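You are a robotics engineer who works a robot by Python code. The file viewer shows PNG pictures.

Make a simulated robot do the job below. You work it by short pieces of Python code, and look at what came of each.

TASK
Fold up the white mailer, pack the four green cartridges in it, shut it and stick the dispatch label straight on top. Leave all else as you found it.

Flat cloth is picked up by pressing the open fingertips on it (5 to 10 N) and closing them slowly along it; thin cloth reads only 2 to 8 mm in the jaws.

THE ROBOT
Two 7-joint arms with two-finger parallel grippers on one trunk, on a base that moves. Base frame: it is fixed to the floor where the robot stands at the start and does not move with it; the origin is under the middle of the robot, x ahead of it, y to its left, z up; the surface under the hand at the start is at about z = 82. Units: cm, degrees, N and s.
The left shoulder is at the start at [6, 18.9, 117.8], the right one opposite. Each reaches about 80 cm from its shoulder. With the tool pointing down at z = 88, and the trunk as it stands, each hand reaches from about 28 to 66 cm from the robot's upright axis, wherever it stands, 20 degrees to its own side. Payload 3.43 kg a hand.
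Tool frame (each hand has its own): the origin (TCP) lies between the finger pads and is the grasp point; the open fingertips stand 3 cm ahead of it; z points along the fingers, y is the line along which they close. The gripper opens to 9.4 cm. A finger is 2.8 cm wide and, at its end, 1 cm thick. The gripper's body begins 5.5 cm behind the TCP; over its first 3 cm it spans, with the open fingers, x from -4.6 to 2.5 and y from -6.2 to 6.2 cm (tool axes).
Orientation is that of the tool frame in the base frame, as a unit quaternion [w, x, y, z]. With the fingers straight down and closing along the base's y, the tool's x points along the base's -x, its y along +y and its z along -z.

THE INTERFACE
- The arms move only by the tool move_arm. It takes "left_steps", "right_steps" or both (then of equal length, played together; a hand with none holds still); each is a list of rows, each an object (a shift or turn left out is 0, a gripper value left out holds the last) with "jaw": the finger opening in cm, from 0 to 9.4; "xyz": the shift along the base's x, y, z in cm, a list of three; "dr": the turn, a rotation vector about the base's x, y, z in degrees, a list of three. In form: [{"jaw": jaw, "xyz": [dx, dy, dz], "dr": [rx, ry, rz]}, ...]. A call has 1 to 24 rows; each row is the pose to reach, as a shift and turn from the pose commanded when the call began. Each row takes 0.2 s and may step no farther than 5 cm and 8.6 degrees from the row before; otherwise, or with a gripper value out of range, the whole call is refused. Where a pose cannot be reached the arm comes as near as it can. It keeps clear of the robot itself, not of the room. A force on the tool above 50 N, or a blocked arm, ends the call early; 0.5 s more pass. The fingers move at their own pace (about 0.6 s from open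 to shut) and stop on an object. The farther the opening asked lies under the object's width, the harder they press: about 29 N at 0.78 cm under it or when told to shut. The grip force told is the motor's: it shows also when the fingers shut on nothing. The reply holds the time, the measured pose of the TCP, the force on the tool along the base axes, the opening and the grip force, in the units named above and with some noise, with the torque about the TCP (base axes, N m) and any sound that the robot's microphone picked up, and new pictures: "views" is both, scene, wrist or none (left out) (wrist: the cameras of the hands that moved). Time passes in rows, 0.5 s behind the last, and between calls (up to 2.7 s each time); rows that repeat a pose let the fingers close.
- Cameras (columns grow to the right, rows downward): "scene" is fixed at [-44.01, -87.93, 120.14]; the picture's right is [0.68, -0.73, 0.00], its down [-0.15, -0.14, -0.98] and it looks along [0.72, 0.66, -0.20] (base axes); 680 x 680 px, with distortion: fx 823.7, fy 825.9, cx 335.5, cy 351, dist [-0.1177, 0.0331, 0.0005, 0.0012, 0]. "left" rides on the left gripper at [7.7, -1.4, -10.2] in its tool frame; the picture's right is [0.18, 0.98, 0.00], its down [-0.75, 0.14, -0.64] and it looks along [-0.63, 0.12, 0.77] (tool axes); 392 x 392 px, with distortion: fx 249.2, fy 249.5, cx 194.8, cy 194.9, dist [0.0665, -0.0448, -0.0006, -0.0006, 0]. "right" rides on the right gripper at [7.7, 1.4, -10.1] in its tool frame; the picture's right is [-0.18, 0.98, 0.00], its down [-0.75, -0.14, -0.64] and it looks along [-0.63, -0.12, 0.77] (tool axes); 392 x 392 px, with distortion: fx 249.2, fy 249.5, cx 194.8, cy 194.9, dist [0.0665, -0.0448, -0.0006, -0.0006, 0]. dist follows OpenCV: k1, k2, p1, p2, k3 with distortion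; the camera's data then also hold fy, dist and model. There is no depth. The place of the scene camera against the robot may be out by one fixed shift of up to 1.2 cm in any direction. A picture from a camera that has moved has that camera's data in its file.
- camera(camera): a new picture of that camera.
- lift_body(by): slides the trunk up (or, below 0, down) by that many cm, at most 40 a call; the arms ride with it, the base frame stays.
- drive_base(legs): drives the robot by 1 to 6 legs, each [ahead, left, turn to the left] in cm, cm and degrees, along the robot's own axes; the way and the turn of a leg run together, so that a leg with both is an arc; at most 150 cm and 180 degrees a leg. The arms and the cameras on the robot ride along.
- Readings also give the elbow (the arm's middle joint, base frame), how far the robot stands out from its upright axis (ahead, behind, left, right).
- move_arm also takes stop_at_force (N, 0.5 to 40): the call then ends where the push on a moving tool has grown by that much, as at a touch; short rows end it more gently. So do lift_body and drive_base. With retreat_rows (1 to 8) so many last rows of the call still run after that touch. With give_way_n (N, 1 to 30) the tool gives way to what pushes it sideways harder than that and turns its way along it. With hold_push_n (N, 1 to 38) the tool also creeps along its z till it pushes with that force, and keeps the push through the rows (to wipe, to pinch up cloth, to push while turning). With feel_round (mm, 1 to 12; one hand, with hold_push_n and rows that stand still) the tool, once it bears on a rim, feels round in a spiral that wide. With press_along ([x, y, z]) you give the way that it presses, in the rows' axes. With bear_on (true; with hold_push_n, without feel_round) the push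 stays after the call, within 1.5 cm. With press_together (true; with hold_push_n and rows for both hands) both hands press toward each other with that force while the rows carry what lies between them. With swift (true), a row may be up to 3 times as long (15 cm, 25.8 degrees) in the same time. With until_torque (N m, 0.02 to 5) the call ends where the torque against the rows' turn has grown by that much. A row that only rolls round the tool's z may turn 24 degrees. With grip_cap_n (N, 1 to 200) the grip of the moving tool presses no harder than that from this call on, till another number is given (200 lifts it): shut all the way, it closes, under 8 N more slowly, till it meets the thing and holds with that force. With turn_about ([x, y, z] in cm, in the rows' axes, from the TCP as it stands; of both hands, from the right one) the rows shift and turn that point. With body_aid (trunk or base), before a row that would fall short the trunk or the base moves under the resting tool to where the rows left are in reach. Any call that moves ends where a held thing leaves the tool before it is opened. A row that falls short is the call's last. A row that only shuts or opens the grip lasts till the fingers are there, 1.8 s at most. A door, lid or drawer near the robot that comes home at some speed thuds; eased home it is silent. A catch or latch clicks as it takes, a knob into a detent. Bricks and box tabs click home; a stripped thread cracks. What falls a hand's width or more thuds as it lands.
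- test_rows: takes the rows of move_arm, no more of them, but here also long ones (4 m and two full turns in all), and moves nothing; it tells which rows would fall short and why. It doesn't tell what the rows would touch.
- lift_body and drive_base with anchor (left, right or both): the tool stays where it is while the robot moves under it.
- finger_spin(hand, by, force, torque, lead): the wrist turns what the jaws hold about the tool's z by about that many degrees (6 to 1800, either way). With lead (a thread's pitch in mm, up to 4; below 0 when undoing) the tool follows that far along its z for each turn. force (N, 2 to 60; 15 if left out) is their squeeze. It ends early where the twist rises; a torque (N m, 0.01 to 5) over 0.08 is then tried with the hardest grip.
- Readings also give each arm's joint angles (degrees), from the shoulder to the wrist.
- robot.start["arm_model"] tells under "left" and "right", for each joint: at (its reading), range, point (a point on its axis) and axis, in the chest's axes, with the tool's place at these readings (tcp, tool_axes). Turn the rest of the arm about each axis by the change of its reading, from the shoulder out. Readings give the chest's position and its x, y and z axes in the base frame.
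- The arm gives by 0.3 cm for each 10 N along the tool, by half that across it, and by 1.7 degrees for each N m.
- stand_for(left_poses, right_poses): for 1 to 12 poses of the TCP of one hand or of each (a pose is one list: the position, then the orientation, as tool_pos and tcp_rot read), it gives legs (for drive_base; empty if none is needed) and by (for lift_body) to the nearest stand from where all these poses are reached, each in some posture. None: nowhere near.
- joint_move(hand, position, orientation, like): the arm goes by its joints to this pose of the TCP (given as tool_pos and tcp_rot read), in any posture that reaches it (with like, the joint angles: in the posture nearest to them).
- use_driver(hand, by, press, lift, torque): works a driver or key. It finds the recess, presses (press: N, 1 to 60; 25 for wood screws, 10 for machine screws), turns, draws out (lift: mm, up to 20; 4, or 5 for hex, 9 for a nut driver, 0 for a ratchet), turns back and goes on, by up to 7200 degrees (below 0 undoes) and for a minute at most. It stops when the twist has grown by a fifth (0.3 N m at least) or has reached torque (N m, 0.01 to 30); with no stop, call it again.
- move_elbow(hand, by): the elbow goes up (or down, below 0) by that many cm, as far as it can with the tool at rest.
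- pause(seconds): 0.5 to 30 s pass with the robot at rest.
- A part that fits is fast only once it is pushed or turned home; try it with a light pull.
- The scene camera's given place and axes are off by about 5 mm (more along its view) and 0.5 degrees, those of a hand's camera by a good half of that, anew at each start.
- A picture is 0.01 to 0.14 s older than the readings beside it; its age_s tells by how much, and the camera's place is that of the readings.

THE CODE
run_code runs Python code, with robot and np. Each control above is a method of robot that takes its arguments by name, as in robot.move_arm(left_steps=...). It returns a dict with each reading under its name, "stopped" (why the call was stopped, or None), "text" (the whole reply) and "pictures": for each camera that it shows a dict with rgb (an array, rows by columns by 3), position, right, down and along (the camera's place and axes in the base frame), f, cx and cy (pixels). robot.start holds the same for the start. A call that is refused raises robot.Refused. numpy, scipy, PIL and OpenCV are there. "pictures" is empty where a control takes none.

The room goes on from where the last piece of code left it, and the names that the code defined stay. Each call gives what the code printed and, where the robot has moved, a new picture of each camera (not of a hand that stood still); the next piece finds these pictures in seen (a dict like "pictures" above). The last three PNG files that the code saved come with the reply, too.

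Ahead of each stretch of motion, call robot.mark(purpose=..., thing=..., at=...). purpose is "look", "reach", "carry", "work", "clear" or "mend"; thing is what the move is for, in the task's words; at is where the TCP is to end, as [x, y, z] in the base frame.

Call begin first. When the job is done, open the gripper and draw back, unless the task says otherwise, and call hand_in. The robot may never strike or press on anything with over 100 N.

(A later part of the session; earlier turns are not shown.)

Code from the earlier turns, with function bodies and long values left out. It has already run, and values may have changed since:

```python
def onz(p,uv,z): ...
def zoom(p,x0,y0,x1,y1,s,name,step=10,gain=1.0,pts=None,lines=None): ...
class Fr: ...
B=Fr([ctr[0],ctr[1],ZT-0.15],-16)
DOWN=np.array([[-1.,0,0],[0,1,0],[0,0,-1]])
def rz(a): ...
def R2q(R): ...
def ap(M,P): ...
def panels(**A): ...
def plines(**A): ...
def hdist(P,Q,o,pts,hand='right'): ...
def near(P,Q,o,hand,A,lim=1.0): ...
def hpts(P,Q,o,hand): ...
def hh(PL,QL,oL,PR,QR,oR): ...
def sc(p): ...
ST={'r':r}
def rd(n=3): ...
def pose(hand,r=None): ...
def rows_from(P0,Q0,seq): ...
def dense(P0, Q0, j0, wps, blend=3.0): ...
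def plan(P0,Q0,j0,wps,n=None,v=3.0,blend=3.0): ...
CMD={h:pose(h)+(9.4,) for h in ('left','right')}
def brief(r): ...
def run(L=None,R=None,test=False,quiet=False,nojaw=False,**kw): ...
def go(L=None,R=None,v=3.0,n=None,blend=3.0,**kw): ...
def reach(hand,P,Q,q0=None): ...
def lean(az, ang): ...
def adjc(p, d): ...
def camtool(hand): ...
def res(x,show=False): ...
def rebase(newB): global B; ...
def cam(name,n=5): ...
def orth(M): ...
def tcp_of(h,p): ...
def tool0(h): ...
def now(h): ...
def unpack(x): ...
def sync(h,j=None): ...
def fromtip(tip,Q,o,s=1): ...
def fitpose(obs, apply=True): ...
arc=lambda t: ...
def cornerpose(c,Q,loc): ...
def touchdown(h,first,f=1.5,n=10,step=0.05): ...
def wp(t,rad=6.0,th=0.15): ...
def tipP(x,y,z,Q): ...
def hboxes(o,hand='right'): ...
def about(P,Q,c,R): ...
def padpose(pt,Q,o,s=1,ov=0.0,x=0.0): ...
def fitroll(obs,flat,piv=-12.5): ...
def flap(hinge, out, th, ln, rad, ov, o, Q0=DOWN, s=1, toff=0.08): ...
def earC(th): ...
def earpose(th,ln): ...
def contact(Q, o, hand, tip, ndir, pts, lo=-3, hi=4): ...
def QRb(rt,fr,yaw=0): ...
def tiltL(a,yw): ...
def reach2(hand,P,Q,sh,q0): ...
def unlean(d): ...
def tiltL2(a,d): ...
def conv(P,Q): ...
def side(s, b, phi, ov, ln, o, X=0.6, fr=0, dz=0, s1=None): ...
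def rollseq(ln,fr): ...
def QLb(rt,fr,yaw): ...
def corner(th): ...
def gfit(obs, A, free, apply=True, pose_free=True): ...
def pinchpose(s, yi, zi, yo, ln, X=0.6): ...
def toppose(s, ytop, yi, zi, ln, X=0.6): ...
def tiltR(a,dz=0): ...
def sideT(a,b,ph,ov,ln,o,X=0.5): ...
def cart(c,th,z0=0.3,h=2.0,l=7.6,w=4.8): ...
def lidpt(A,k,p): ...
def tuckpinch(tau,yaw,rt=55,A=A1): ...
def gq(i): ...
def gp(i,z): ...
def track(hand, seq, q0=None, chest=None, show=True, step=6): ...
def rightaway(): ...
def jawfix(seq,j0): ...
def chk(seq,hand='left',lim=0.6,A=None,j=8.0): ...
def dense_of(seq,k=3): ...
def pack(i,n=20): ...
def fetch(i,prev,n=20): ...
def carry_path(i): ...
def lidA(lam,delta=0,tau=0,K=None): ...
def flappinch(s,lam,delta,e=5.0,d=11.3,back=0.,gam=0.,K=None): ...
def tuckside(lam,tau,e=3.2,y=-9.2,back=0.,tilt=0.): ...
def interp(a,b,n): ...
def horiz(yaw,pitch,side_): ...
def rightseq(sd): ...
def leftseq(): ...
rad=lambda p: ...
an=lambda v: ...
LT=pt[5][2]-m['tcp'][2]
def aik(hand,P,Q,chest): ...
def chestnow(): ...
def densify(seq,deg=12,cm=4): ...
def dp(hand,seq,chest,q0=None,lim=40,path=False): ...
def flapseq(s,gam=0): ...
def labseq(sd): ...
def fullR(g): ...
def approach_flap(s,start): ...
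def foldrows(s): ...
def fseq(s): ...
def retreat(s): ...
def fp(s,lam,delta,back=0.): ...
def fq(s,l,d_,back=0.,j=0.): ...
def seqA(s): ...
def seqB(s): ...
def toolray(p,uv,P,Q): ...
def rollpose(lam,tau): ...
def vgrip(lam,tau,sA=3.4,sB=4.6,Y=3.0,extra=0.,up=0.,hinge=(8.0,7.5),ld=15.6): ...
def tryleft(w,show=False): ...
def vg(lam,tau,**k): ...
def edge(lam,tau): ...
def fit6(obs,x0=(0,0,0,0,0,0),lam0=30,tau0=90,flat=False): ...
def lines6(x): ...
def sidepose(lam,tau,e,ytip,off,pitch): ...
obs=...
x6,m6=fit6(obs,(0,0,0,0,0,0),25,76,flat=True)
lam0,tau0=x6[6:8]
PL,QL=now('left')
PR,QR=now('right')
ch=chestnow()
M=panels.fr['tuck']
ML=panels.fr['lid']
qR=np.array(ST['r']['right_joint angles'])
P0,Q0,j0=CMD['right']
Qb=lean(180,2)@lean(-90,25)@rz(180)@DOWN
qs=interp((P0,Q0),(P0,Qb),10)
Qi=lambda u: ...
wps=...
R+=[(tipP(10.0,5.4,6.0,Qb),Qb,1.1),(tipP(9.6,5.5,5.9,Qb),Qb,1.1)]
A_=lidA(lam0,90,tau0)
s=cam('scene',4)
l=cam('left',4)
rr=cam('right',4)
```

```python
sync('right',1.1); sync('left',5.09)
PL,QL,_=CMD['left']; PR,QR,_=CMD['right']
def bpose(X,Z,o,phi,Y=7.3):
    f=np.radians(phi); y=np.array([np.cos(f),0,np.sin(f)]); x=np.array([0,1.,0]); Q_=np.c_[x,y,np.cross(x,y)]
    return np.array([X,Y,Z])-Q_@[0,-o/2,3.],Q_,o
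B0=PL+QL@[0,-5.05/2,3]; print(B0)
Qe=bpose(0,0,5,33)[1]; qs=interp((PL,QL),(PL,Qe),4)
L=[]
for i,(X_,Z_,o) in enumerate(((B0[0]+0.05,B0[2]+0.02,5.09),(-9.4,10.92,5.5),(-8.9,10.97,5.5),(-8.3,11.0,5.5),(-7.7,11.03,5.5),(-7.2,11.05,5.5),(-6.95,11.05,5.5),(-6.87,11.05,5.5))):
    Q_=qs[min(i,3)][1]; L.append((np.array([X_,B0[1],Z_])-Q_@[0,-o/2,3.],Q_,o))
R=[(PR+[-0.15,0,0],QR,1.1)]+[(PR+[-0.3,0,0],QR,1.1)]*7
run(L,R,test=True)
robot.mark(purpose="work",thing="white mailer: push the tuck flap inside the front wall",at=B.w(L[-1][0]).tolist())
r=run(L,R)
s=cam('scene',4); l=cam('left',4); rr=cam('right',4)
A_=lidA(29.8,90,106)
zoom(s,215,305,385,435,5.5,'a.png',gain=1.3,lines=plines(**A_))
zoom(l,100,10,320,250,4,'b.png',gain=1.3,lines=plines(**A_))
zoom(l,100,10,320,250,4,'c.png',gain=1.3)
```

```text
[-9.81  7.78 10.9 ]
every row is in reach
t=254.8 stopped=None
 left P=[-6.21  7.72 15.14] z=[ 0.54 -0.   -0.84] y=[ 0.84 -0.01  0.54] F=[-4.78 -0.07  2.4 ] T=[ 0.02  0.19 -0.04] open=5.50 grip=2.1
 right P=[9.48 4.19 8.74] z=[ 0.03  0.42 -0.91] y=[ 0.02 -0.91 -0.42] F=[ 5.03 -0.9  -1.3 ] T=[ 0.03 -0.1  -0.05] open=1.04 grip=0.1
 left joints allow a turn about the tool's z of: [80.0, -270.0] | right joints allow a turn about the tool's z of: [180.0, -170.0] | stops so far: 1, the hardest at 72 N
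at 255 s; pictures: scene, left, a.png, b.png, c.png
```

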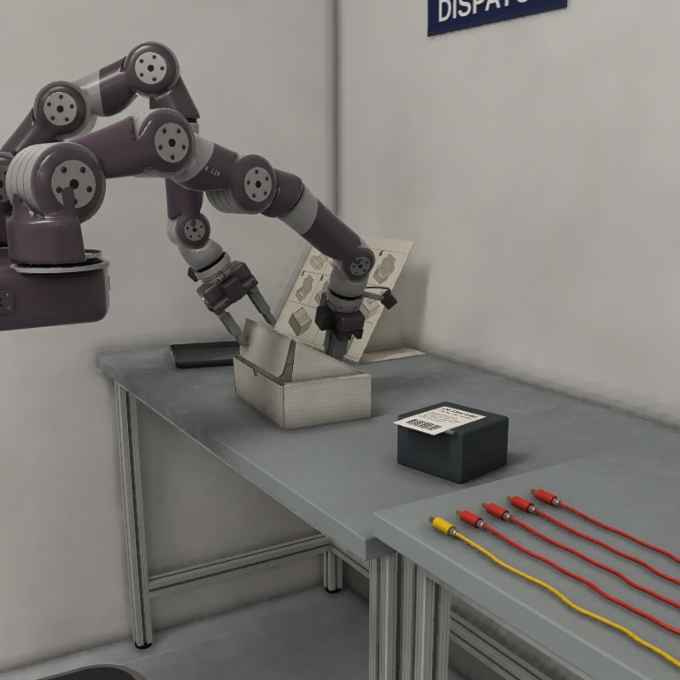

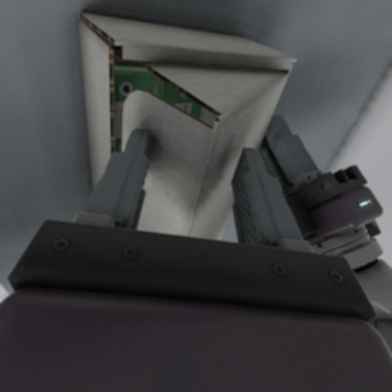

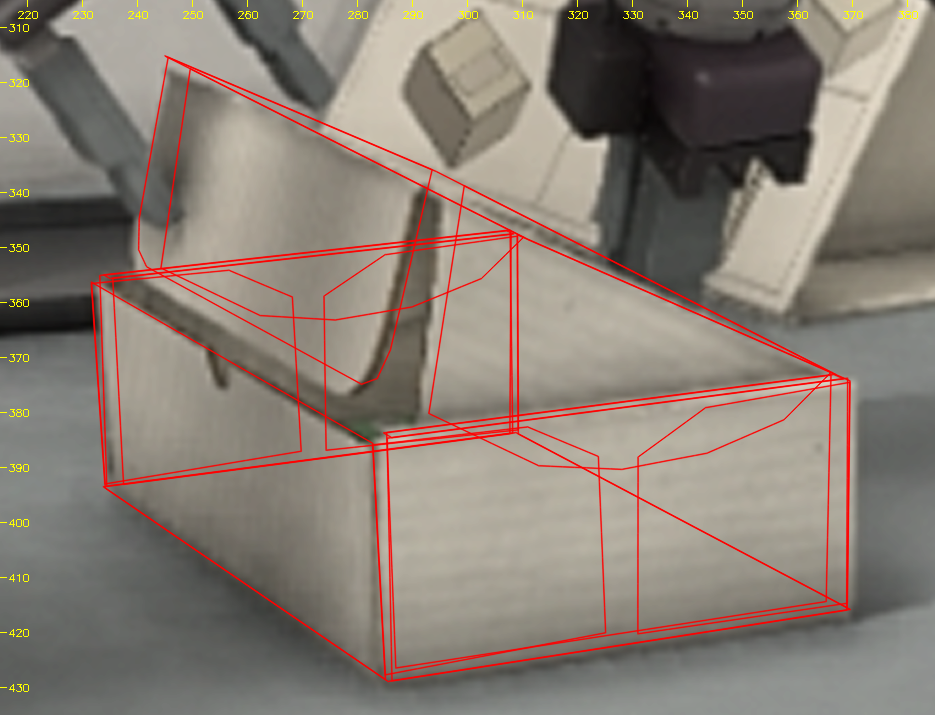

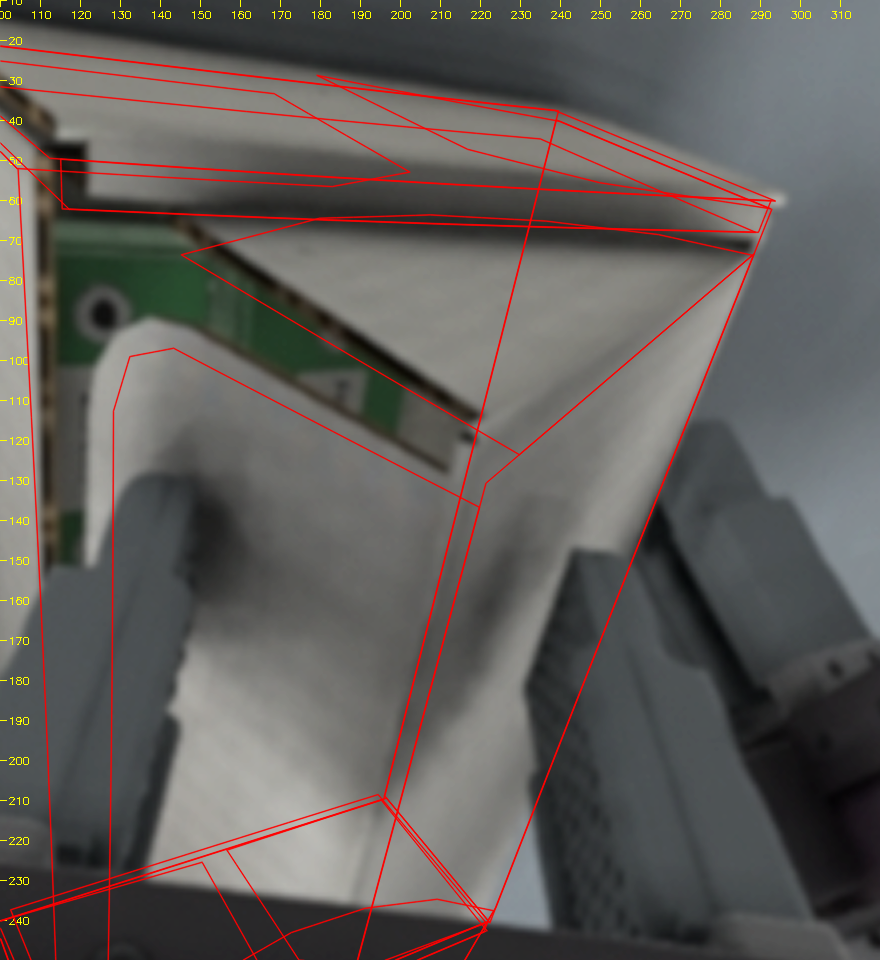

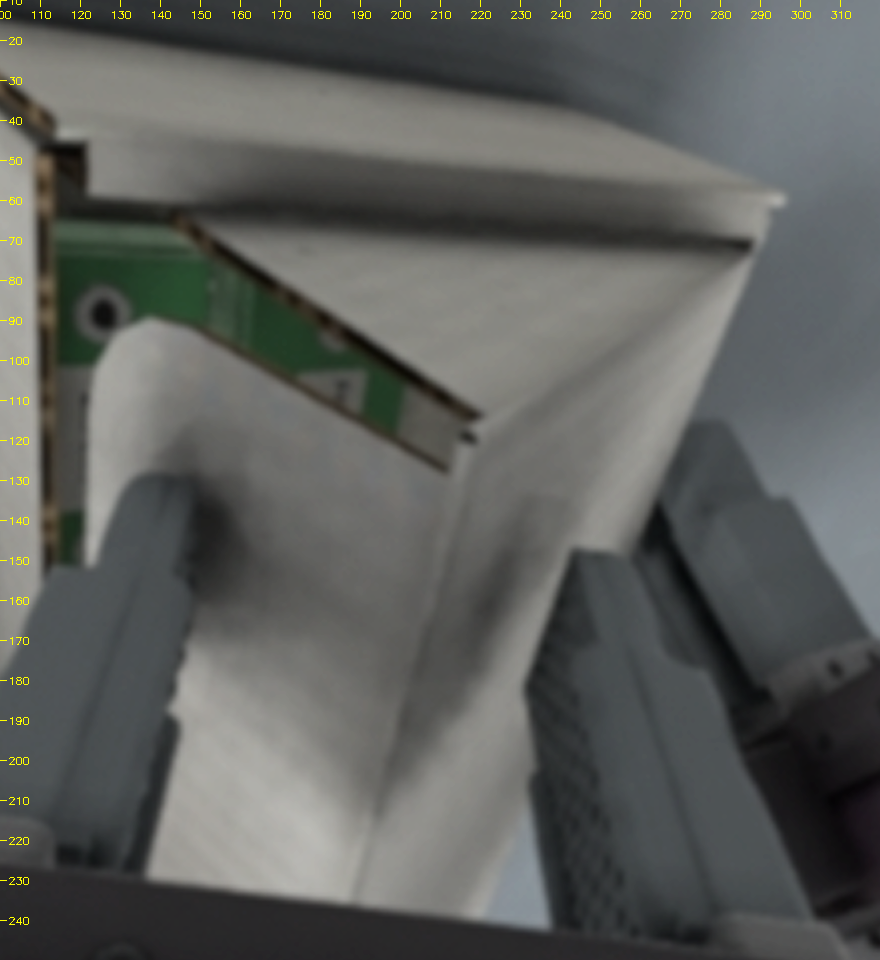

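```python
obs=[(s,'base',(-8.06,12.4,-0.08),(235,393.5)),(s,'base',(-8.06,-12.45,-0.08),(285.2,429.3)),(s,'base',(8.06,-12.6,-0.08),(370,416.7)),
(s,'F',(7.4,12.35,0),(283.7,386)),(s,'tuck',(0,11.1,-0.08),(245.7,317.7)),(s,'tuck',(0,-11.1,0),(292,338.5)),(s,'tuck',[(7,-9,0),(7,9,0)],(250,361.3)),(s,'tuck',[(7,-9,0),(7,9,0)],(270,373.3)),
(l,'F',(7.4,-12.35,0),(111.5,49),.5),(l,'F',[(7.4,-12.35,0),(7.4,0,0)],(112.5,140),1),(l,'K',(7.4,12.35,0),(295,60),.5),(l,'lid',(15.75,11.4,0),(217,119.5),.5),(l,'tuck',[(7,-9,-0.08),(7,9,-0.08)],(121.5,140),1),(l,'tuck',[(7,-9,-0.08),(7,9,-0.08)],(122,115),1)]
x6,m6=fit6(obs,(0,0,0,0,0,0),29,105,flat=True)
print('edge',m6('tuck',(7,8,-0.08)).round(2),'wall top inner',m6('F',(7.4,-8,0.08)).round(2),'apex',m6('tuck',(0,8,0)).round(2))
PL,QL=now('left'); print('B',(PL+QL@[0,-2.75,3]).round(2),'A',(PL+QL@[0,2.75,3]).round(2))
```

```text
x [  0.21   0.12  -0.     0.     0.    -0.57  27.58 101.87  89.18] 
res [-0.2  0.  -0.3 -0.5  0.5 -0.6 -0.9 -0.8 -0.5  0.2  0.3  0.4 -0.  -0.4 -0.6 -0.8  0.7  0.5  0.6 -0.1  1.  -0.3  0.3 -0.2 -0.1  0.   0. ]
edge [-7.55  8.2   8.05] wall top inner [-7.86  8.2   7.48] apex [-5.58  8.18 14.77]
B [-6.89  7.95 10.91] A [-2.27  7.92 13.89]
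at 255 s; pictures: none, as the robot has not moved
```

```python
rebase(Fr(B.w([x6[0],x6[1],0]),B.a+x6[5]))
PL,QL=now('left'); CMD['left']=(PL+[0.07,0,-0.05],QL,5.5)   # the arm gives a little under the tuck's push
B0=CMD['left'][0]+QL@[0,-2.75,3]; print(B0); Yl=B0[1]
def apose(X,Z,o,phi,Y):
    f=np.radians(phi); y=np.array([np.cos(f),0,np.sin(f)]); x=np.array([0,1.,0]); Q_=np.c_[x,y,np.cross(x,y)]
    return np.array([X,Y,Z])-Q_@[0,o/2,3.],Q_,o
L=[bpose(B0[0]+0.12,B0[2]-0.25,5.5,33,Yl),bpose(B0[0]+0.15,B0[2]-0.7,5.5,33,Yl),bpose(B0[0]+0.05,B0[2]-1.2,5.5,32.5,Yl),bpose(B0[0]-0.1,B0[2]-1.7,5.5,31.5,Yl),bpose(B0[0]-0.3,B0[2]-2.15,5.5,30,Yl)]
for a in ((-2.7,11.15,5.5,26),(-2.85,10.85,5.9,21.5),(-3.0,10.5,5.9,17),(-3.2,10.1,6.4,13),(-3.4,9.6,6.4,10),(-3.6,9.1,6.4,8),(-3.7,8.6,6.4,7),(-3.8,8.15,6.4,6),(-3.8,7.85,6.4,6),(-3.8,7.65,6.4,6),(-3.8,7.5,6.4,6),(-3.8,7.35,6.4,6),(-3.8,7.2,6.4,6),(-3.8,7.05,6.4,6)):
    L.append(apose(*a,Yl))
for p,q,o in L: print('B',(p+q@[0,-o/2,3]).round(2),'Bout',(p+q@[0,-o/2-1,3]).round(2)[[0,2]],'A',(p+q@[0,o/2,3]).round(2)[[0,2]])
PR,QR=now('right'); print('hand-hand',min(hh(p,q,o,PR,QR,1.1) for p,q,o in L))
t=run(L,test=True)
```

```text
[-7.11  7.76 10.86]
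B [-6.99  7.76 10.61] Bout [-7.83 10.07] A [-2.38 13.61]
B [-6.96  7.76 10.16] Bout [-7.8   9.62] A [-2.35 13.16]
B [-7.06  7.76  9.66] Bout [-7.91  9.13] A [-2.42 12.62]
B [-7.21  7.76  9.16] Bout [-8.07  8.64] A [-2.52 12.04]
B [-7.41  7.76  8.71] Bout [-8.28  8.21] A [-2.65 11.46]
B [-7.64  7.76  8.74] Bout [-8.54  8.3 ] A [-2.7  11.15]
B [-8.34  7.76  8.69] Bout [-9.27  8.32] A [-2.85 10.85]
B [-8.64  7.76  8.78] Bout [-9.6   8.48] A [-3.  10.5]
B [-9.44  7.76  8.66] Bout [-10.41   8.44] A [-3.2 10.1]
B [-9.7   7.76  8.49] Bout [-10.69   8.32] A [-3.4  9.6]
B [-9.94  7.76  8.21] Bout [-10.93   8.07] A [-3.6  9.1]
B [-10.05   7.76   7.82] Bout [-11.04   7.7 ] A [-3.7  8.6]
B [-10.16   7.76   7.48] Bout [-11.16   7.38] A [-3.8   8.15]
B [-10.16   7.76   7.18] Bout [-11.16   7.08] A [-3.8   7.85]
B [-10.16   7.76   6.98] Bout [-11.16   6.88] A [-3.8   7.65]
B [-10.16   7.76   6.83] Bout [-11.16   6.73] A [-3.8  7.5]
B [-10.16   7.76   6.68] Bout [-11.16   6.58] A [-3.8   7.35]
B [-10.16   7.76   6.53] Bout [-11.16   6.43] A [-3.8  7.2]
B [-10.16   7.76   6.38] Bout [-11.16   6.28] A [-3.8   7.05]
hand-hand 5.94372927406638
left hand would fall short: row 10, 11, 12, 13, 14, 15, 16, 17, 18, 19 (row 10: the arm can't take that pose from this posture; short by 0.4 cm and 4.0 degrees; another posture of the arm reaches the last pose; with body_aid the robot looks for a place from which the rows are in reach)
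at 255 s; pictures: scene
```

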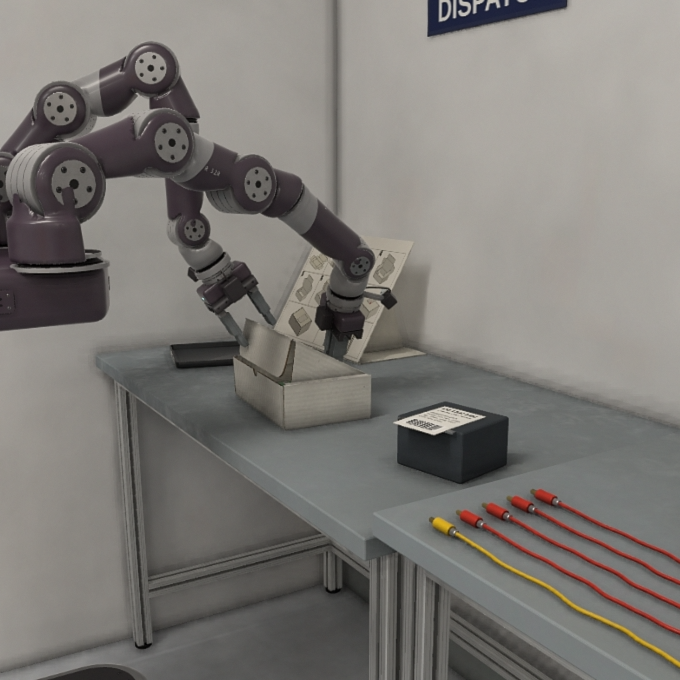

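```python
print(ST['r']['left_joint angles'])
L=L[:5]
for a in ((-2.7,11.15,5.5,26),(-2.85,10.95,5.9,23),(-3.0,10.8,6.4,22),(-3.15,10.4,6.4,22),(-3.3,9.8,6.4,22),(-3.45,9.2,6.4,22),(-3.6,8.6,6.4,22),(-3.65,8.15,6.4,22),(-3.7,7.85,6.4,22),(-3.7,7.65,6.4,22),(-3.7,7.5,6.4,22),(-3.7,7.35,6.4,22),(-3.7,7.2,6.4,22),(-3.7,7.05,6.4,22)):
    L.append(apose(*a,Yl))
for p,q,o in L[4:]: print('B',(p+q@[0,-o/2,3]).round(2),'Bout',(p+q@[0,-o/2-1,3]).round(2)[[0,2]],'A',(p+q@[0,o/2,3]).round(2)[[0,2]])
t=run(L,test=True)
```

```text
[-23.7, 41.3, 13.0, 122.1, 21.3, -29.6, -92.4]
B [-7.41  7.76  8.71] Bout [-8.28  8.21] A [-2.65 11.46]
B [-7.64  7.76  8.74] Bout [-8.54  8.3 ] A [-2.7  11.15]
B [-8.28  7.76  8.64] Bout [-9.2   8.25] A [-2.85 10.95]
B [-8.93  7.76  8.4 ] Bout [-9.86  8.03] A [-3.  10.8]
B [-9.08  7.76  8.  ] Bout [-10.01   7.63] A [-3.15 10.4 ]
B [-9.23  7.76  7.4 ] Bout [-10.16   7.03] A [-3.3  9.8]
B [-9.38  7.76  6.8 ] Bout [-10.31   6.43] A [-3.45  9.2 ]
B [-9.53  7.76  6.2 ] Bout [-10.46   5.83] A [-3.6  8.6]
B [-9.58  7.76  5.75] Bout [-10.51   5.38] A [-3.65  8.15]
B [-9.63  7.76  5.45] Bout [-10.56   5.08] A [-3.7   7.85]
B [-9.63  7.76  5.25] Bout [-10.56   4.88] A [-3.7   7.65]
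B [-9.63  7.76  5.1 ] Bout [-10.56   4.73] A [-3.7  7.5]
B [-9.63  7.76  4.95] Bout [-10.56   4.58] A [-3.7   7.35]
B [-9.63  7.76  4.8 ] Bout [-10.56   4.43] A [-3.7  7.2]
B [-9.63  7.76  4.65] Bout [-10.56   4.28] A [-3.7   7.05]
every row is in reach
at 255 s; pictures: scene
```

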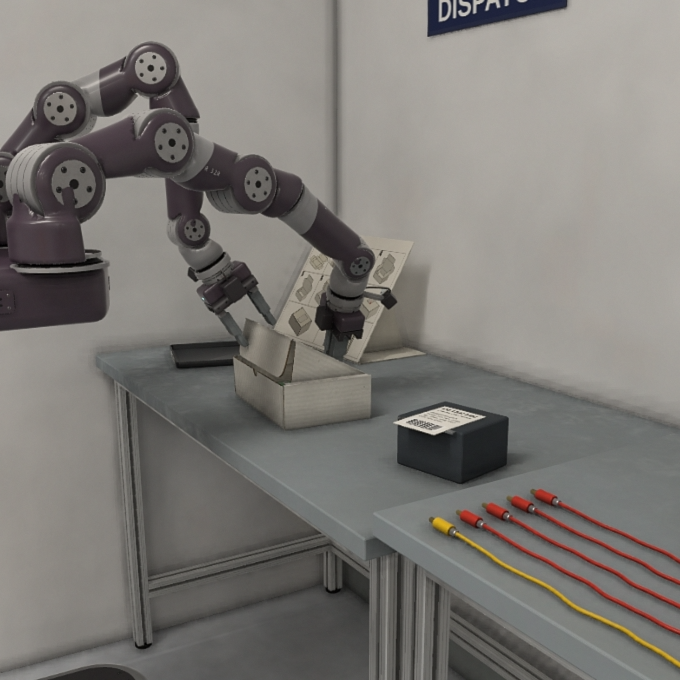

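```python
robot.mark(purpose="work",thing="white mailer: shut the lid",at=B.w(L[-3][0]).tolist())
r=run(L,stop_at_force=11)
PL,QL=now('left'); o=r['left_opening']; print('A',(PL+QL@[0,o/2,3]).round(2))
s=cam('scene',4); l=cam('left',4)
A_=lidA(0,90,90)
zoom(s,215,305,385,435,5.5,'a.png',gain=1.3)
zoom(l,40,0,392,260,2.8,'b.png',gain=1.2,lines=plines(**A_))
```

```text
t=257.9 stopped=stopped in row 12 (left hand): the force on the tool changed by as much as was asked; the commanded pose now lies on the row's line, as far along as the tool got
 left P=[-7.14  7.55 11.61] z=[ 0.39  0.   -0.92] y=[0.92 0.   0.39] F=[ 0.46 -0.36  0.3 ] T=[-0.04  0.    0.03] open=6.35 grip=0.1
 right P=[9.01 4.24 8.7 ] z=[ 0.02  0.43 -0.9 ] y=[ 0.03 -0.9  -0.43] F=[-0.92 -0.67  0.6 ] T=[-0.01  0.02  0.02] open=1.07 grip=0.0
 left joints allow a turn about the tool's z of: [70.0, -360.0] | stops so far: 1, the hardest at 72 N | stopped in row 12 (left hand): the force on the tool changed by as much as was asked; the commanded pose now lies on the row's line, as far along as the tool got
A [-3.23  7.74  9.92]
at 258 s; pictures: scene, left, a.png, b.png
```

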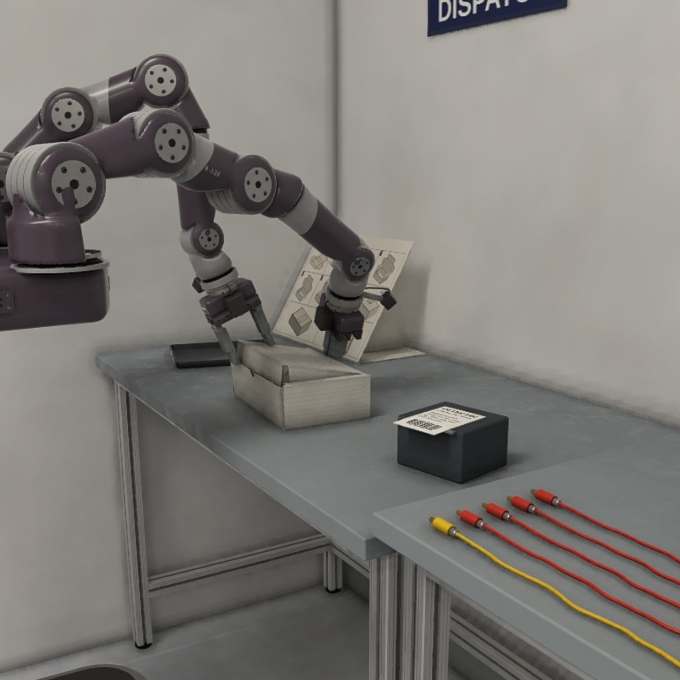

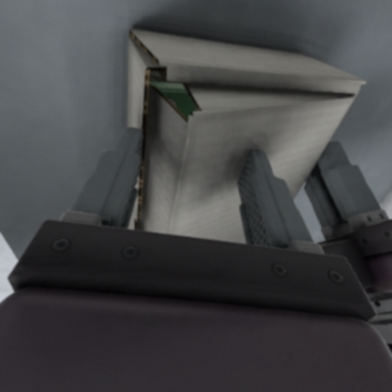

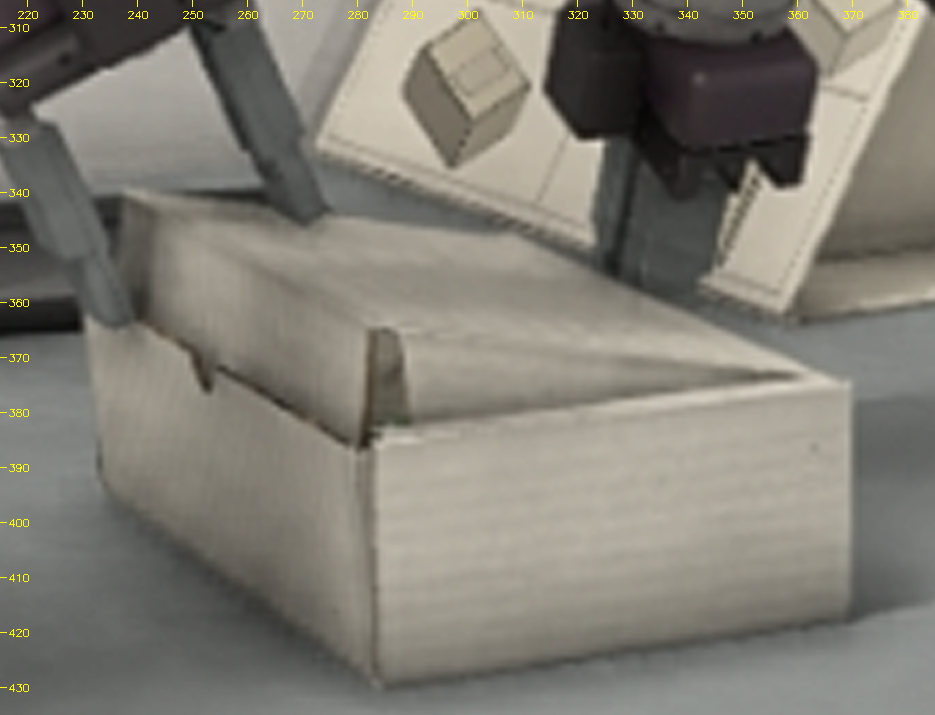

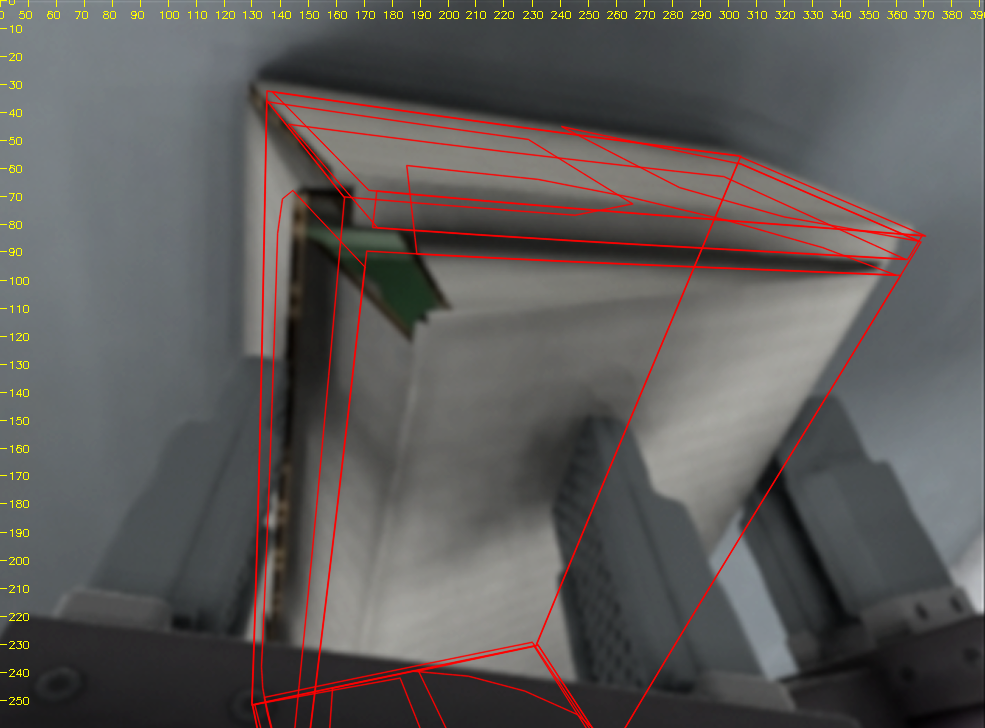

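```python
rr=cam('right',4)
zoom(l,110,15,220,235,4.5,'a.png',gain=1.3)
zoom(s,220,330,310,435,9,'b.png',gain=1.3)
zoom(rr,80,110,260,250,5,'c.png',gain=1.3,lines=plines(**A_))
```

```text
at 258 s; pictures: a.png, b.png, c.png
```

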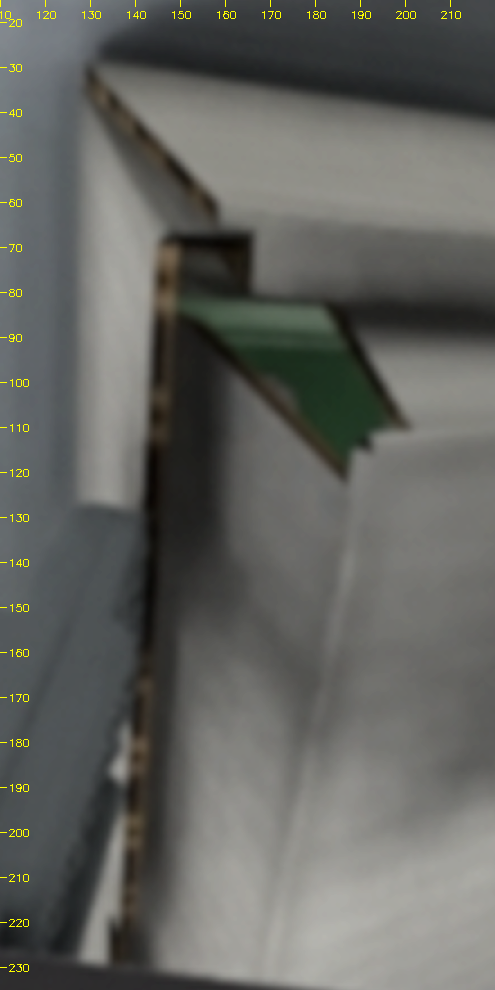

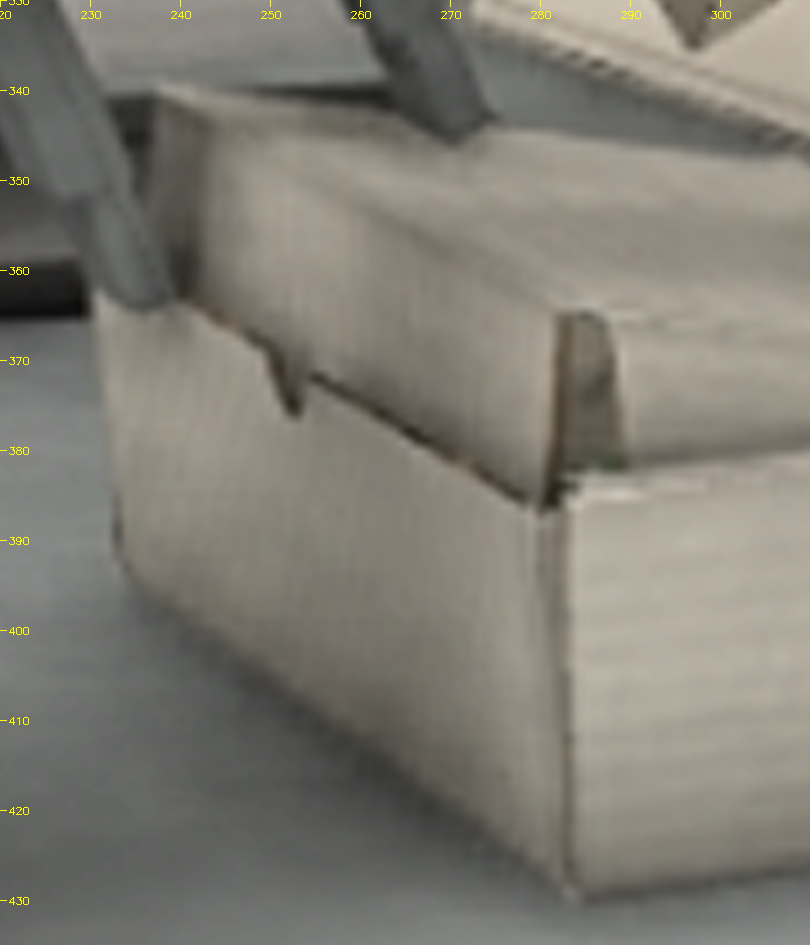

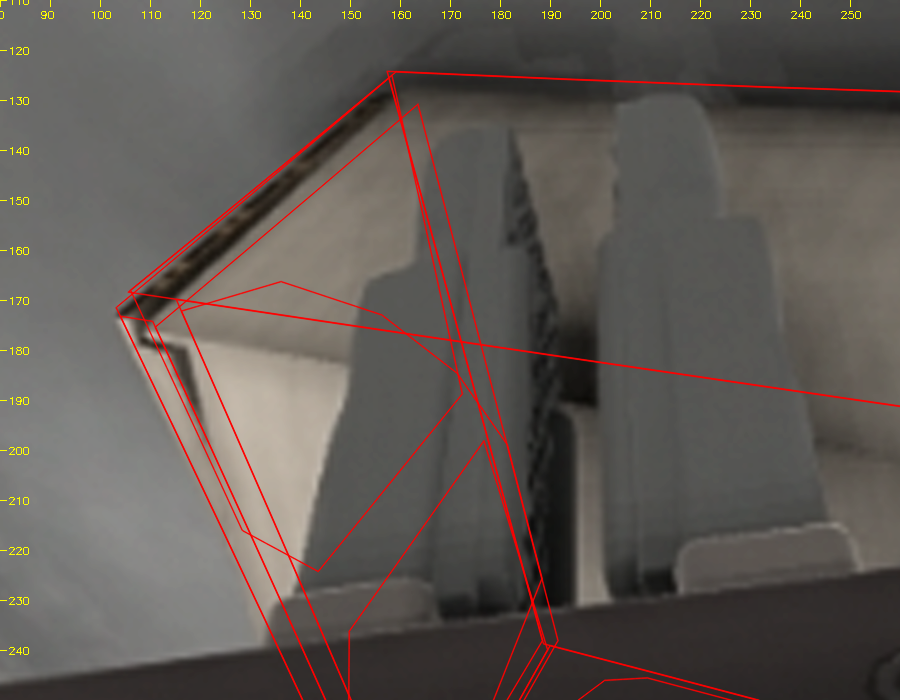

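```python
obs=[(s,'base',(-8.06,12.4,-0.08),(233.3,393.5)),(s,'base',(-8.06,-12.45,-0.08),(283.7,429.6)),(s,'base',(8.06,-12.6,-0.08),(370,416.7)),
(s,'F',(7.4,12.35,0),(279.7,386.5)),(s,'tuck',(0,11.1,-0.08),(237.7,339.3)),(s,'tuck',(0,-11.1,0),(282.7,364.7)),
(l,'base',(-8.0,12.4,0),(130,31),.5),(l,'F',(7.4,-12.35,0),(147.5,69),.5),(l,'F',[(7.4,-12.35,0),(7.4,0,0)],(140.5,190),1),(l,'oL',(7.55,7.85,0),(158,63),.5),(l,'oL',(7.55,-7.85,0),(364,82),.5),(l,'lid',(15.75,11.4,0),(191,114),.5),(l,'lid',(0,11.4,0),(355,96),.5),
(rr,'base',(8.0,12.4,0),(159,126.5),.5),(rr,'oL',(7.55,-7.85,0),(104,173.5),.5),(rr,'K',[(7.4,12,-0.08),(7.4,-5,-0.08)],(135,180),.5),(rr,'K',[(7.4,12,-0.08),(7.4,-5,-0.08)],(255,199),.5)]
AA=gfit(obs,dict(lidA(12,90,92),F=85),['F','K','lid'])
panels(**AA); print('F top',ap(panels.fr['F'],[7.4,-8,0]),'hinge',ap(panels.fr['lid'],[0,8,0]),'apex',ap(panels.fr['tuck'],[0,8,0]))
PL,QL=now('left'); PR,QR=now('right'); print('B',(PL+QL@[0,-o/2,3]).round(2),'A',(PL+QL@[0,o/2,3]).round(2),'R tip',PR+QR@[0,0,3.])
```

```text
pose [-0.31  0.07  0.31] {'F': np.float64(84.6), 'K': np.float64(90.8), 'lid': np.float64(77.2)} 
res [-0.4  0.2 -0.2 -0.6 -1.  -0.6 -0.8 -0.6 -2.1  0.5 -0.7 -0.8 -0.3  0.8 -0.4 -0.9  0.6  3.2  1.7  2.1  0.1 -0.7  1.   1.4  0.2 -0.4  0.7  0.   1.
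  1.1  1.4 -0.   0.   0. ]
F top [-8.68  8.    7.45] hinge [7.88 8.   7.48] apex [-7.53  8.   10.75]
B [-8.73  7.73  7.45] A [-2.87  7.68  9.92] R tip [9.45 5.33 5.98]
at 258 s; pictures: none, as the robot has not moved
```

```python
CMD['left']=(PL,QL,6.4); Yl=7.7
L=[apose(*a,Yl) for a in ((-3.2,9.95,6.4,22),(-3.5,9.8,6.4,22),(-3.6,9.35,6.4,22),(-3.6,8.85,6.4,22),(-3.6,8.4,6.4,22),(-3.6,8.05,6.4,22),(-3.6,7.8,6.4,22),(-3.6,7.6,6.4,22),(-3.6,7.45,6.4,22),(-3.6,7.3,6.4,22),(-3.6,7.15,6.4,22),(-3.6,7.0,6.4,22))]
t=run(L,test=True)
robot.mark(purpose="work",thing="white mailer: shut the lid",at=B.w(L[-4][0]).tolist())
r=run(L,stop_at_force=8)
PL,QL=now('left'); o=r['left_opening']; print('A',(PL+QL@[0,o/2,3]).round(2),'B',(PL+QL@[0,-o/2,3]).round(2))
s=cam('scene',4); l=cam('left',4)
zoom(s,215,305,385,435,5.5,'a.png',gain=1.3)
zoom(l,90,0,392,260,3.2,'b.png',gain=1.2)
```

```text
every row is in reach
t=259.6 stopped=stopped in row 6 (left hand): the force on the tool changed by as much as was asked; the commanded pose now lies on the row's line, as far along as the tool got
 left P=[-7.74  7.47 10.64] z=[ 0.38  0.   -0.93] y=[0.93 0.   0.38] F=[-0.73 -0.06  0.7 ] T=[ 0.   -0.03  0.01] open=6.38 grip=0.1
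 right P=[9.33 4.11 8.71] z=[ 0.02  0.43 -0.9 ] y=[ 0.02 -0.9  -0.43] F=[-0.32 -0.01 -0.8 ] T=[0.02 0.02 0.  ] open=1.07 grip=0.1
 left joints allow a turn about the tool's z of: [80.0, -360.0] | stops so far: 1, the hardest at 72 N | stopped in row 6 (left hand): the force on the tool changed by as much as was asked; the commanded pose now lies on the row's line, as far along as the tool got
A [-3.6   7.7   8.97] B [-9.51  7.7   6.58]
at 260 s; pictures: scene, left, a.png, b.png
```

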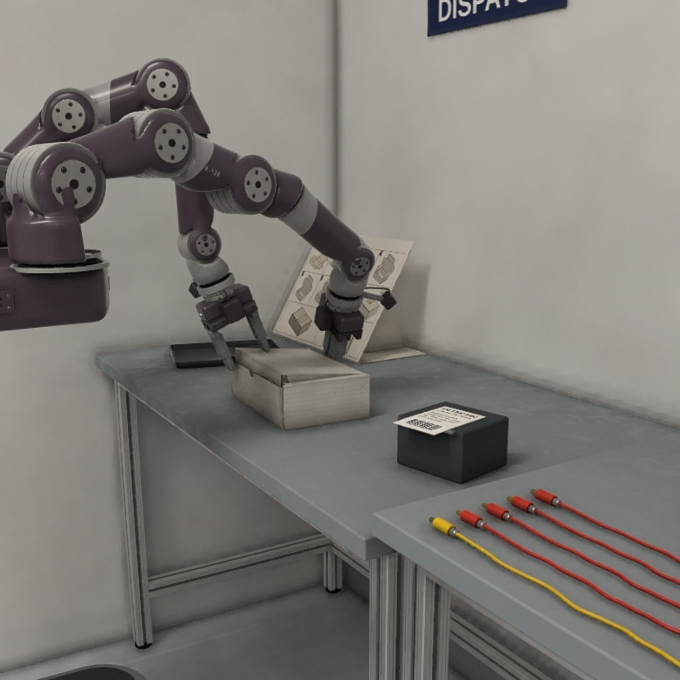

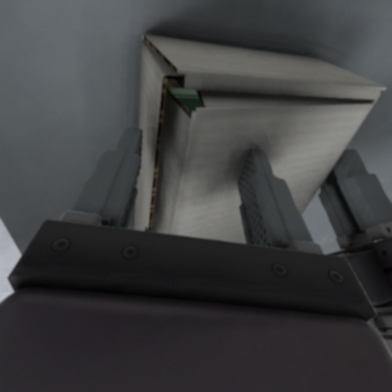

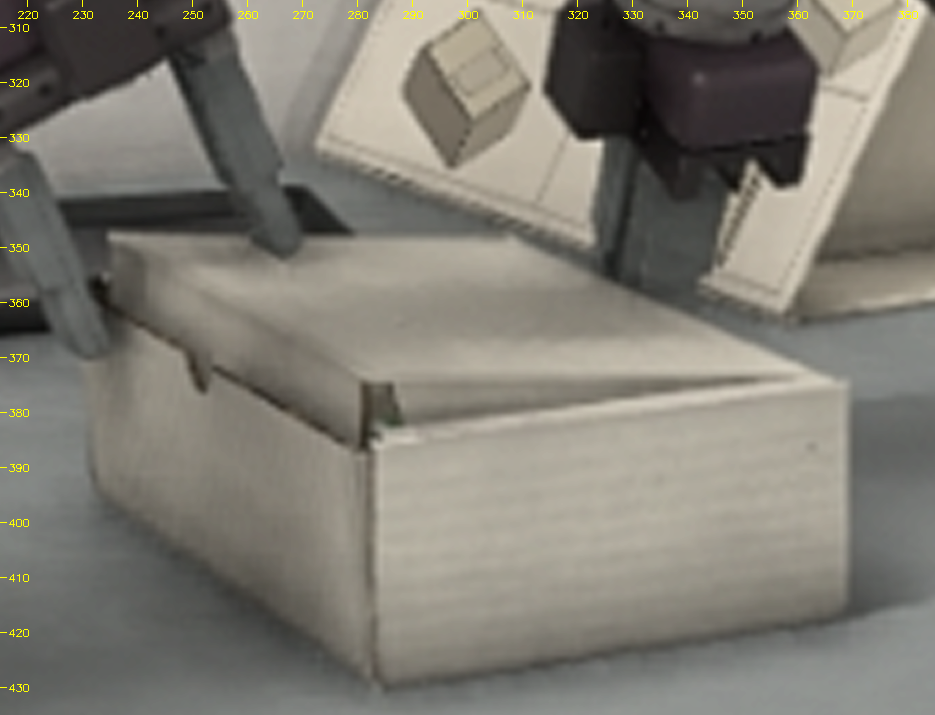

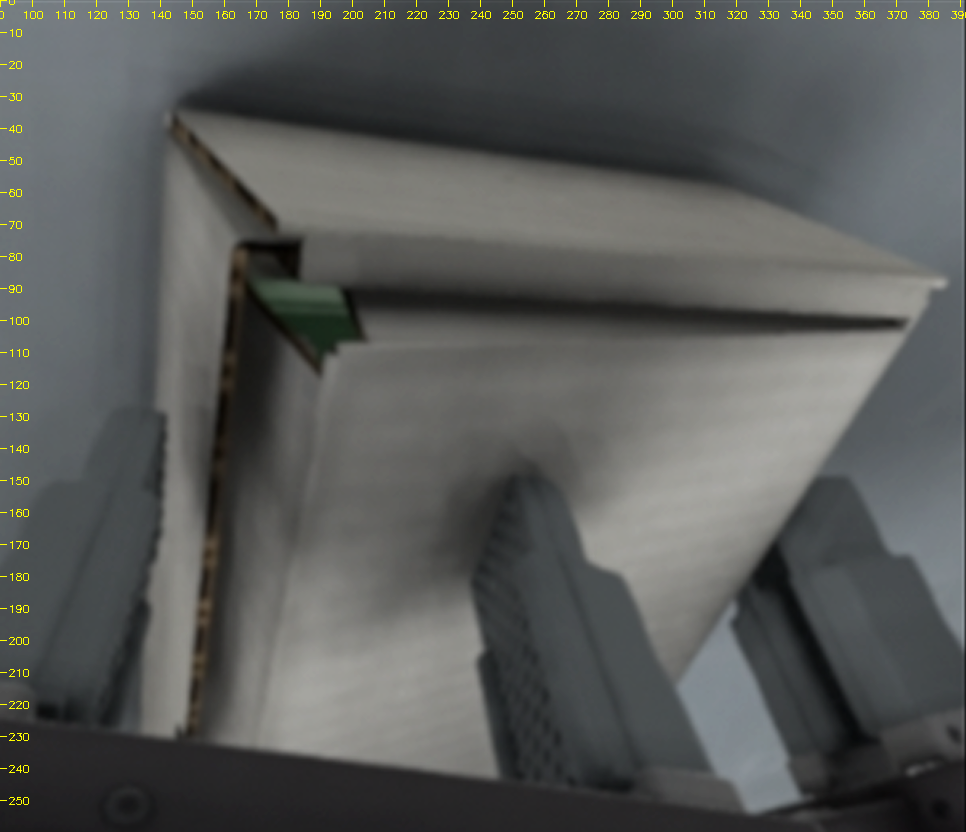

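```python
for uv in ((172,93),(198,95),(172,87),(196,89),(200,105),(189,112)):
    print(uv,np.round(onz(l,uv,2.2),2))
zoom(l,150,65,220,125,13,'a.png',gain=1.8)
print(l['position'])
```

```text
(172, 93) [[-6.43  9.59  2.2 ]]
(198, 95) [[-4.34  9.56  2.2 ]]
(172, 87) [[-6.48 10.01  2.2 ]]
(196, 89) [[-4.6   9.98  2.2 ]]
(200, 105) [[-4.01  8.8   2.2 ]]
(189, 112) [[-4.84  8.22  2.2 ]]
[-12.9  15.9  19.8]
at 260 s; pictures: a.png
```

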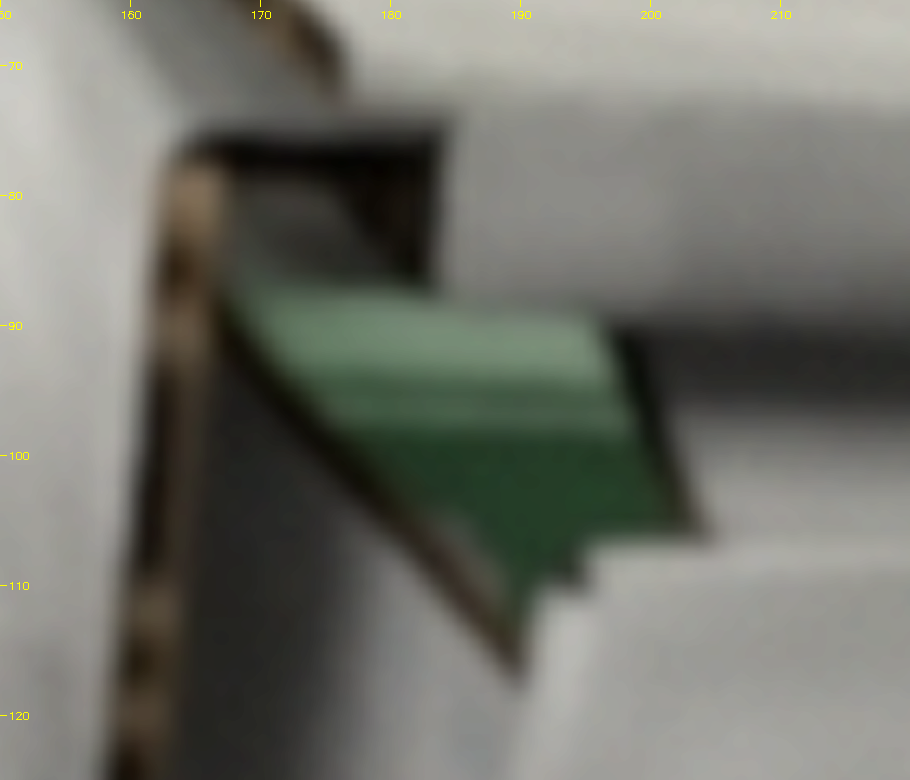

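```python
import os
print(sorted(os.listdir('.')))
g_=globals()
pics=[k for k,v in g_.items() if isinstance(v,dict) and 'rgb' in v]
for k in pics: print(k,g_[k]['rgb'].shape,np.round(g_[k]['position'],1))
print([k for k in g_ if not k.startswith('_')])
```

```text
['.link', '.mark', '.new', '.shown', 'a.png', 'b.png', 'blank.png', 'c.png', 'card.png', 'l.png', 'l2.png', 'now.json', 'pics', 'printed.txt', 'r.png', 'r2.png', 'r_left.png', 'r_right.png', 'r_scene.png', 's.png', 's2.png', 'scene_now.png']
S0 (680, 680, 3) [-44.  -87.9 120.1]
S0c (680, 680, 3) [-43.9 -88.4 119.5]
L1 (392, 392, 3) [ 56.7  63.7 110.1]
R1 (392, 392, 3) [ 32.1 -16.3 110.3]
L2 (392, 392, 3) [ 50.6  38.9 104.9]
pr (392, 392, 3) [ -7.3 -11.   21.9]
pl (392, 392, 3) [-14.7  25.8  18.2]
ps (680, 680, 3) [ -69.2 -132.3   41.9]
pp (392, 392, 3) [ 36.4   3.1 104. ]
rr (392, 392, 3) [16.7 -1.4 17.8]
R3 (392, 392, 3) [39.1 10.4 92.3]
L3 (392, 392, 3) [50.1 28.2 91.4]
cc (392, 392, 3) [-11.    8.8  24.4]
s (680, 680, 3) [ -58.7 -133.2   41.9]
cs (680, 680, 3) [ -70.1 -131.    41.9]
cl (392, 392, 3) [-18.    8.9   7.2]
cr (392, 392, 3) [ -0.  -22.8  15.1]
l (392, 392, 3) [-12.9  15.9  19.8]
c1 (392, 392, 3) [-11.1  42.2  32.4]
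c2 (392, 392, 3) [-10.7  16.6  27.2]
cr_prev (392, 392, 3) [ -0.  -26.8  15. ]
['robot', 'np', 'seen', 'Image', 'cv2', 'os', 'pics', 'k', 'v', 'sc', 'crop', 'Rot', 'K', 'Rm', 'proj', 'ray', 'onz', 'avgpic', 'rect', 'S0', 'L0', 'R0', 'zoom', 'tri', 'pairs', 'a', 'b', 'least_squares', 'adj', 'pairsR', 'tR', 'res', 'x0', 'sol', 'dS', 'ZT', 'S0c', 'C', 'ctr', 'ev', 'eu', 'Fr', 'B', 'AM', 'fk', 'ik', 'DOWN', 'rx', 'ry', 'rz', 'chz', 'y', 'row', 'x', 'q', 'e', 'd', 'q2R', 'R2q', 'tgt', 'al', 'r', 'S1', 'L1', 'R1', 'G', 'T', 'ap', 'panels', 'plines', 'hboxes', 'hlines', 'samp', 'hdist', 'near', 'hpts', 'hh', 'dL', 'dR', 'Slerp', 'ST', 'rd', 'pose', 'rows_from', 'dense', 'plan', 'CMD', 'brief', 'sync', 'run', 'go', 'reach', 'lean', 'QL', 'PLh', 'QR', 'PR', 'ang', 'QRf', 't', 'L2', 'R2', 'r2', 'adjc', 'feat', 'OBS', 'TIE', 'VW', 'vn', 'FT', 'camtool', 'st0', 'tool0', 'unpack', 'so', 'u', 'CAL', 'rebase', 'cam', 'tipN', 'PRf', 'pr', 'pl', 'MNT', 'h', 'p', 'P', 'Q', 'now', 'j', 'ps', 'X', 'pp', 'rr', 'orth', 'tcp_of', 'R3', 'L3', 'P0', 'Q0', 'Qf', 'fromtip', 'zs', 'o', 'ths', 'seq', 'fitpose', 'zt', 'EX', 't0', 'arc', 'cornerpose', 'locB', 'locA', 'Q0w', 'Bc', 'touchdown', 'ph', 'ps_', 'dz', 'Qn', 'zA', 'Qw', 'B0', 'pts', 'wp', 'QY', 'tipP', 'XW', 'wps', 'about', 'PRh', 'QRh', 'padpose', 'QLr', 'pre', 'Lw', 'Ls', 'Rs', 'Mt', 'tl', 'fitroll', 'flap', 'XE', 'p_in', 'hz', 'th', 'H', 'XK', 'e_', 'h_', 'earC', 'earpose', 'sch', 'ln', 'contact', 'QRb', 'KRs', 'rt', 'fr', 'u_', 'n_', 'A', 'LABW', 'PL', 'Rw', 'seqR', 'seqL', 'QLh', 'XS', 'Qa', 'angs', 'tiltL', 'yw', 'rr_', 'Ax', 'cc', 'reach2', 'sh', 'es', 's', 'q1', 'PLm', 'unlean', 'tiltL2', 'tilted', 'oldB', 'conv', 'side', 'LABB', 'Pn', 'rollseq', 'QYL', 'QLb', 'P_', 'Q_', 'swL', 'PR80', 'inspect', 'fn', 'cs', 'cl', 'cr', 'A0', 'obs',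 'f', 'corner', 'L', 'xf', 'zf', 'xk', 'zk', 'R', 'l', 'gfit', 'A1', 'phi', 'pinchpose', 'uv', 'toppose', 'S2', 'S3', 'js', 'jL', 'c', 'P2', 'Q2', 'P3', 'Q3', 'P4', 'Q4', 'P5', 'Q5', 'linecache', 'ks', 'src', 'Pm', 'Qm', 'PRH', 'QRH', 'tiltR', 'pin', 'Qb', 'Mi', 'rest', 'ok', 'ln0', 'aw', 'sideT', 'tab', 't_', 'c1', 'c2', 'holes', 'CT', 'im', 'cart', 'Lz', 'TR', 'lidpt', 'tuckpinch', 'yaw', 'SL', 'gq', 'gp', 'i', 'track', 'q0', 'rightaway', 'Qh', 'wl', 'jawfix', 'carry_path', 'chk', 'dense_of', 'pack', 'fetch', 'lidA', 'flappinch', 'tuckside', 'interp', 'lf0', 'ld', 'lyaw', 'horiz', 'flapseq', 'rightseq', 'leftseq', 'rg', 'time', 'cx', 'cy', 'cz', 'sq', 'w', 'qs', 'ch', 'm', 'pt', 'at', 'rad', 'v1', 'v2', 'v3', 'an', 'LL', 'OF', 'LT', 'PIT', 'aik', 'chestnow', 'mg', 'densify', 'dp', 'TK', 'labseq', 'PH', 'c0', 'pa', 'qr', 'ql', 'fullR', 'g', 'fp', 'approach_flap', 'foldrows', 'DZ', 'sL', 'La', 'Ra', 'Ac', 'd_', 'retreat', 't0_', 'mid', 'Rall', 'Lall', 'fseq', 'GAM', 'SH', 'preL', 'preR', 'Qm_', 'good', 'fr_', 'fr2', 'Q1', 'OFF', 'fq', 'seqA', 'seqB', 't2', 'H_', 'DXB', 'm1', 'm2', 'nxt', 'Af', 'cr_prev', 'toolray', 'z', 'X_', 'HG', 'cp', 'Rr', 'lam0', 'a0', 'rollpose', 'vgrip', 'vpre', 'us', 'lt', 'PR_', 'QR_', 'A_', 'tryleft', 'yaw1', 'i1', 'i2', 'i3', 'LD', 'vg', 'edge', 'j0', 'lam', 'tau', 'fit6', 'lines6', 'x6', 'm6', 'Fn', 'Yl', 'tilt', 'fw', 'out', 'nm', 'Q0_', 'LB', 'qR', 'qL', 'sidepose', 'p1', 'p2', 'Pb', 'sd', 'ls', 'o_', 'Mx', 'M', 'p_', 'c_', 'dlt', 'tau0', 'ML', 'Qi', 'bpose', 'Qe', 'Z_', 'apose', 'AA', 'g_']
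at 260 s; pictures: none, as the robot has not moved
```

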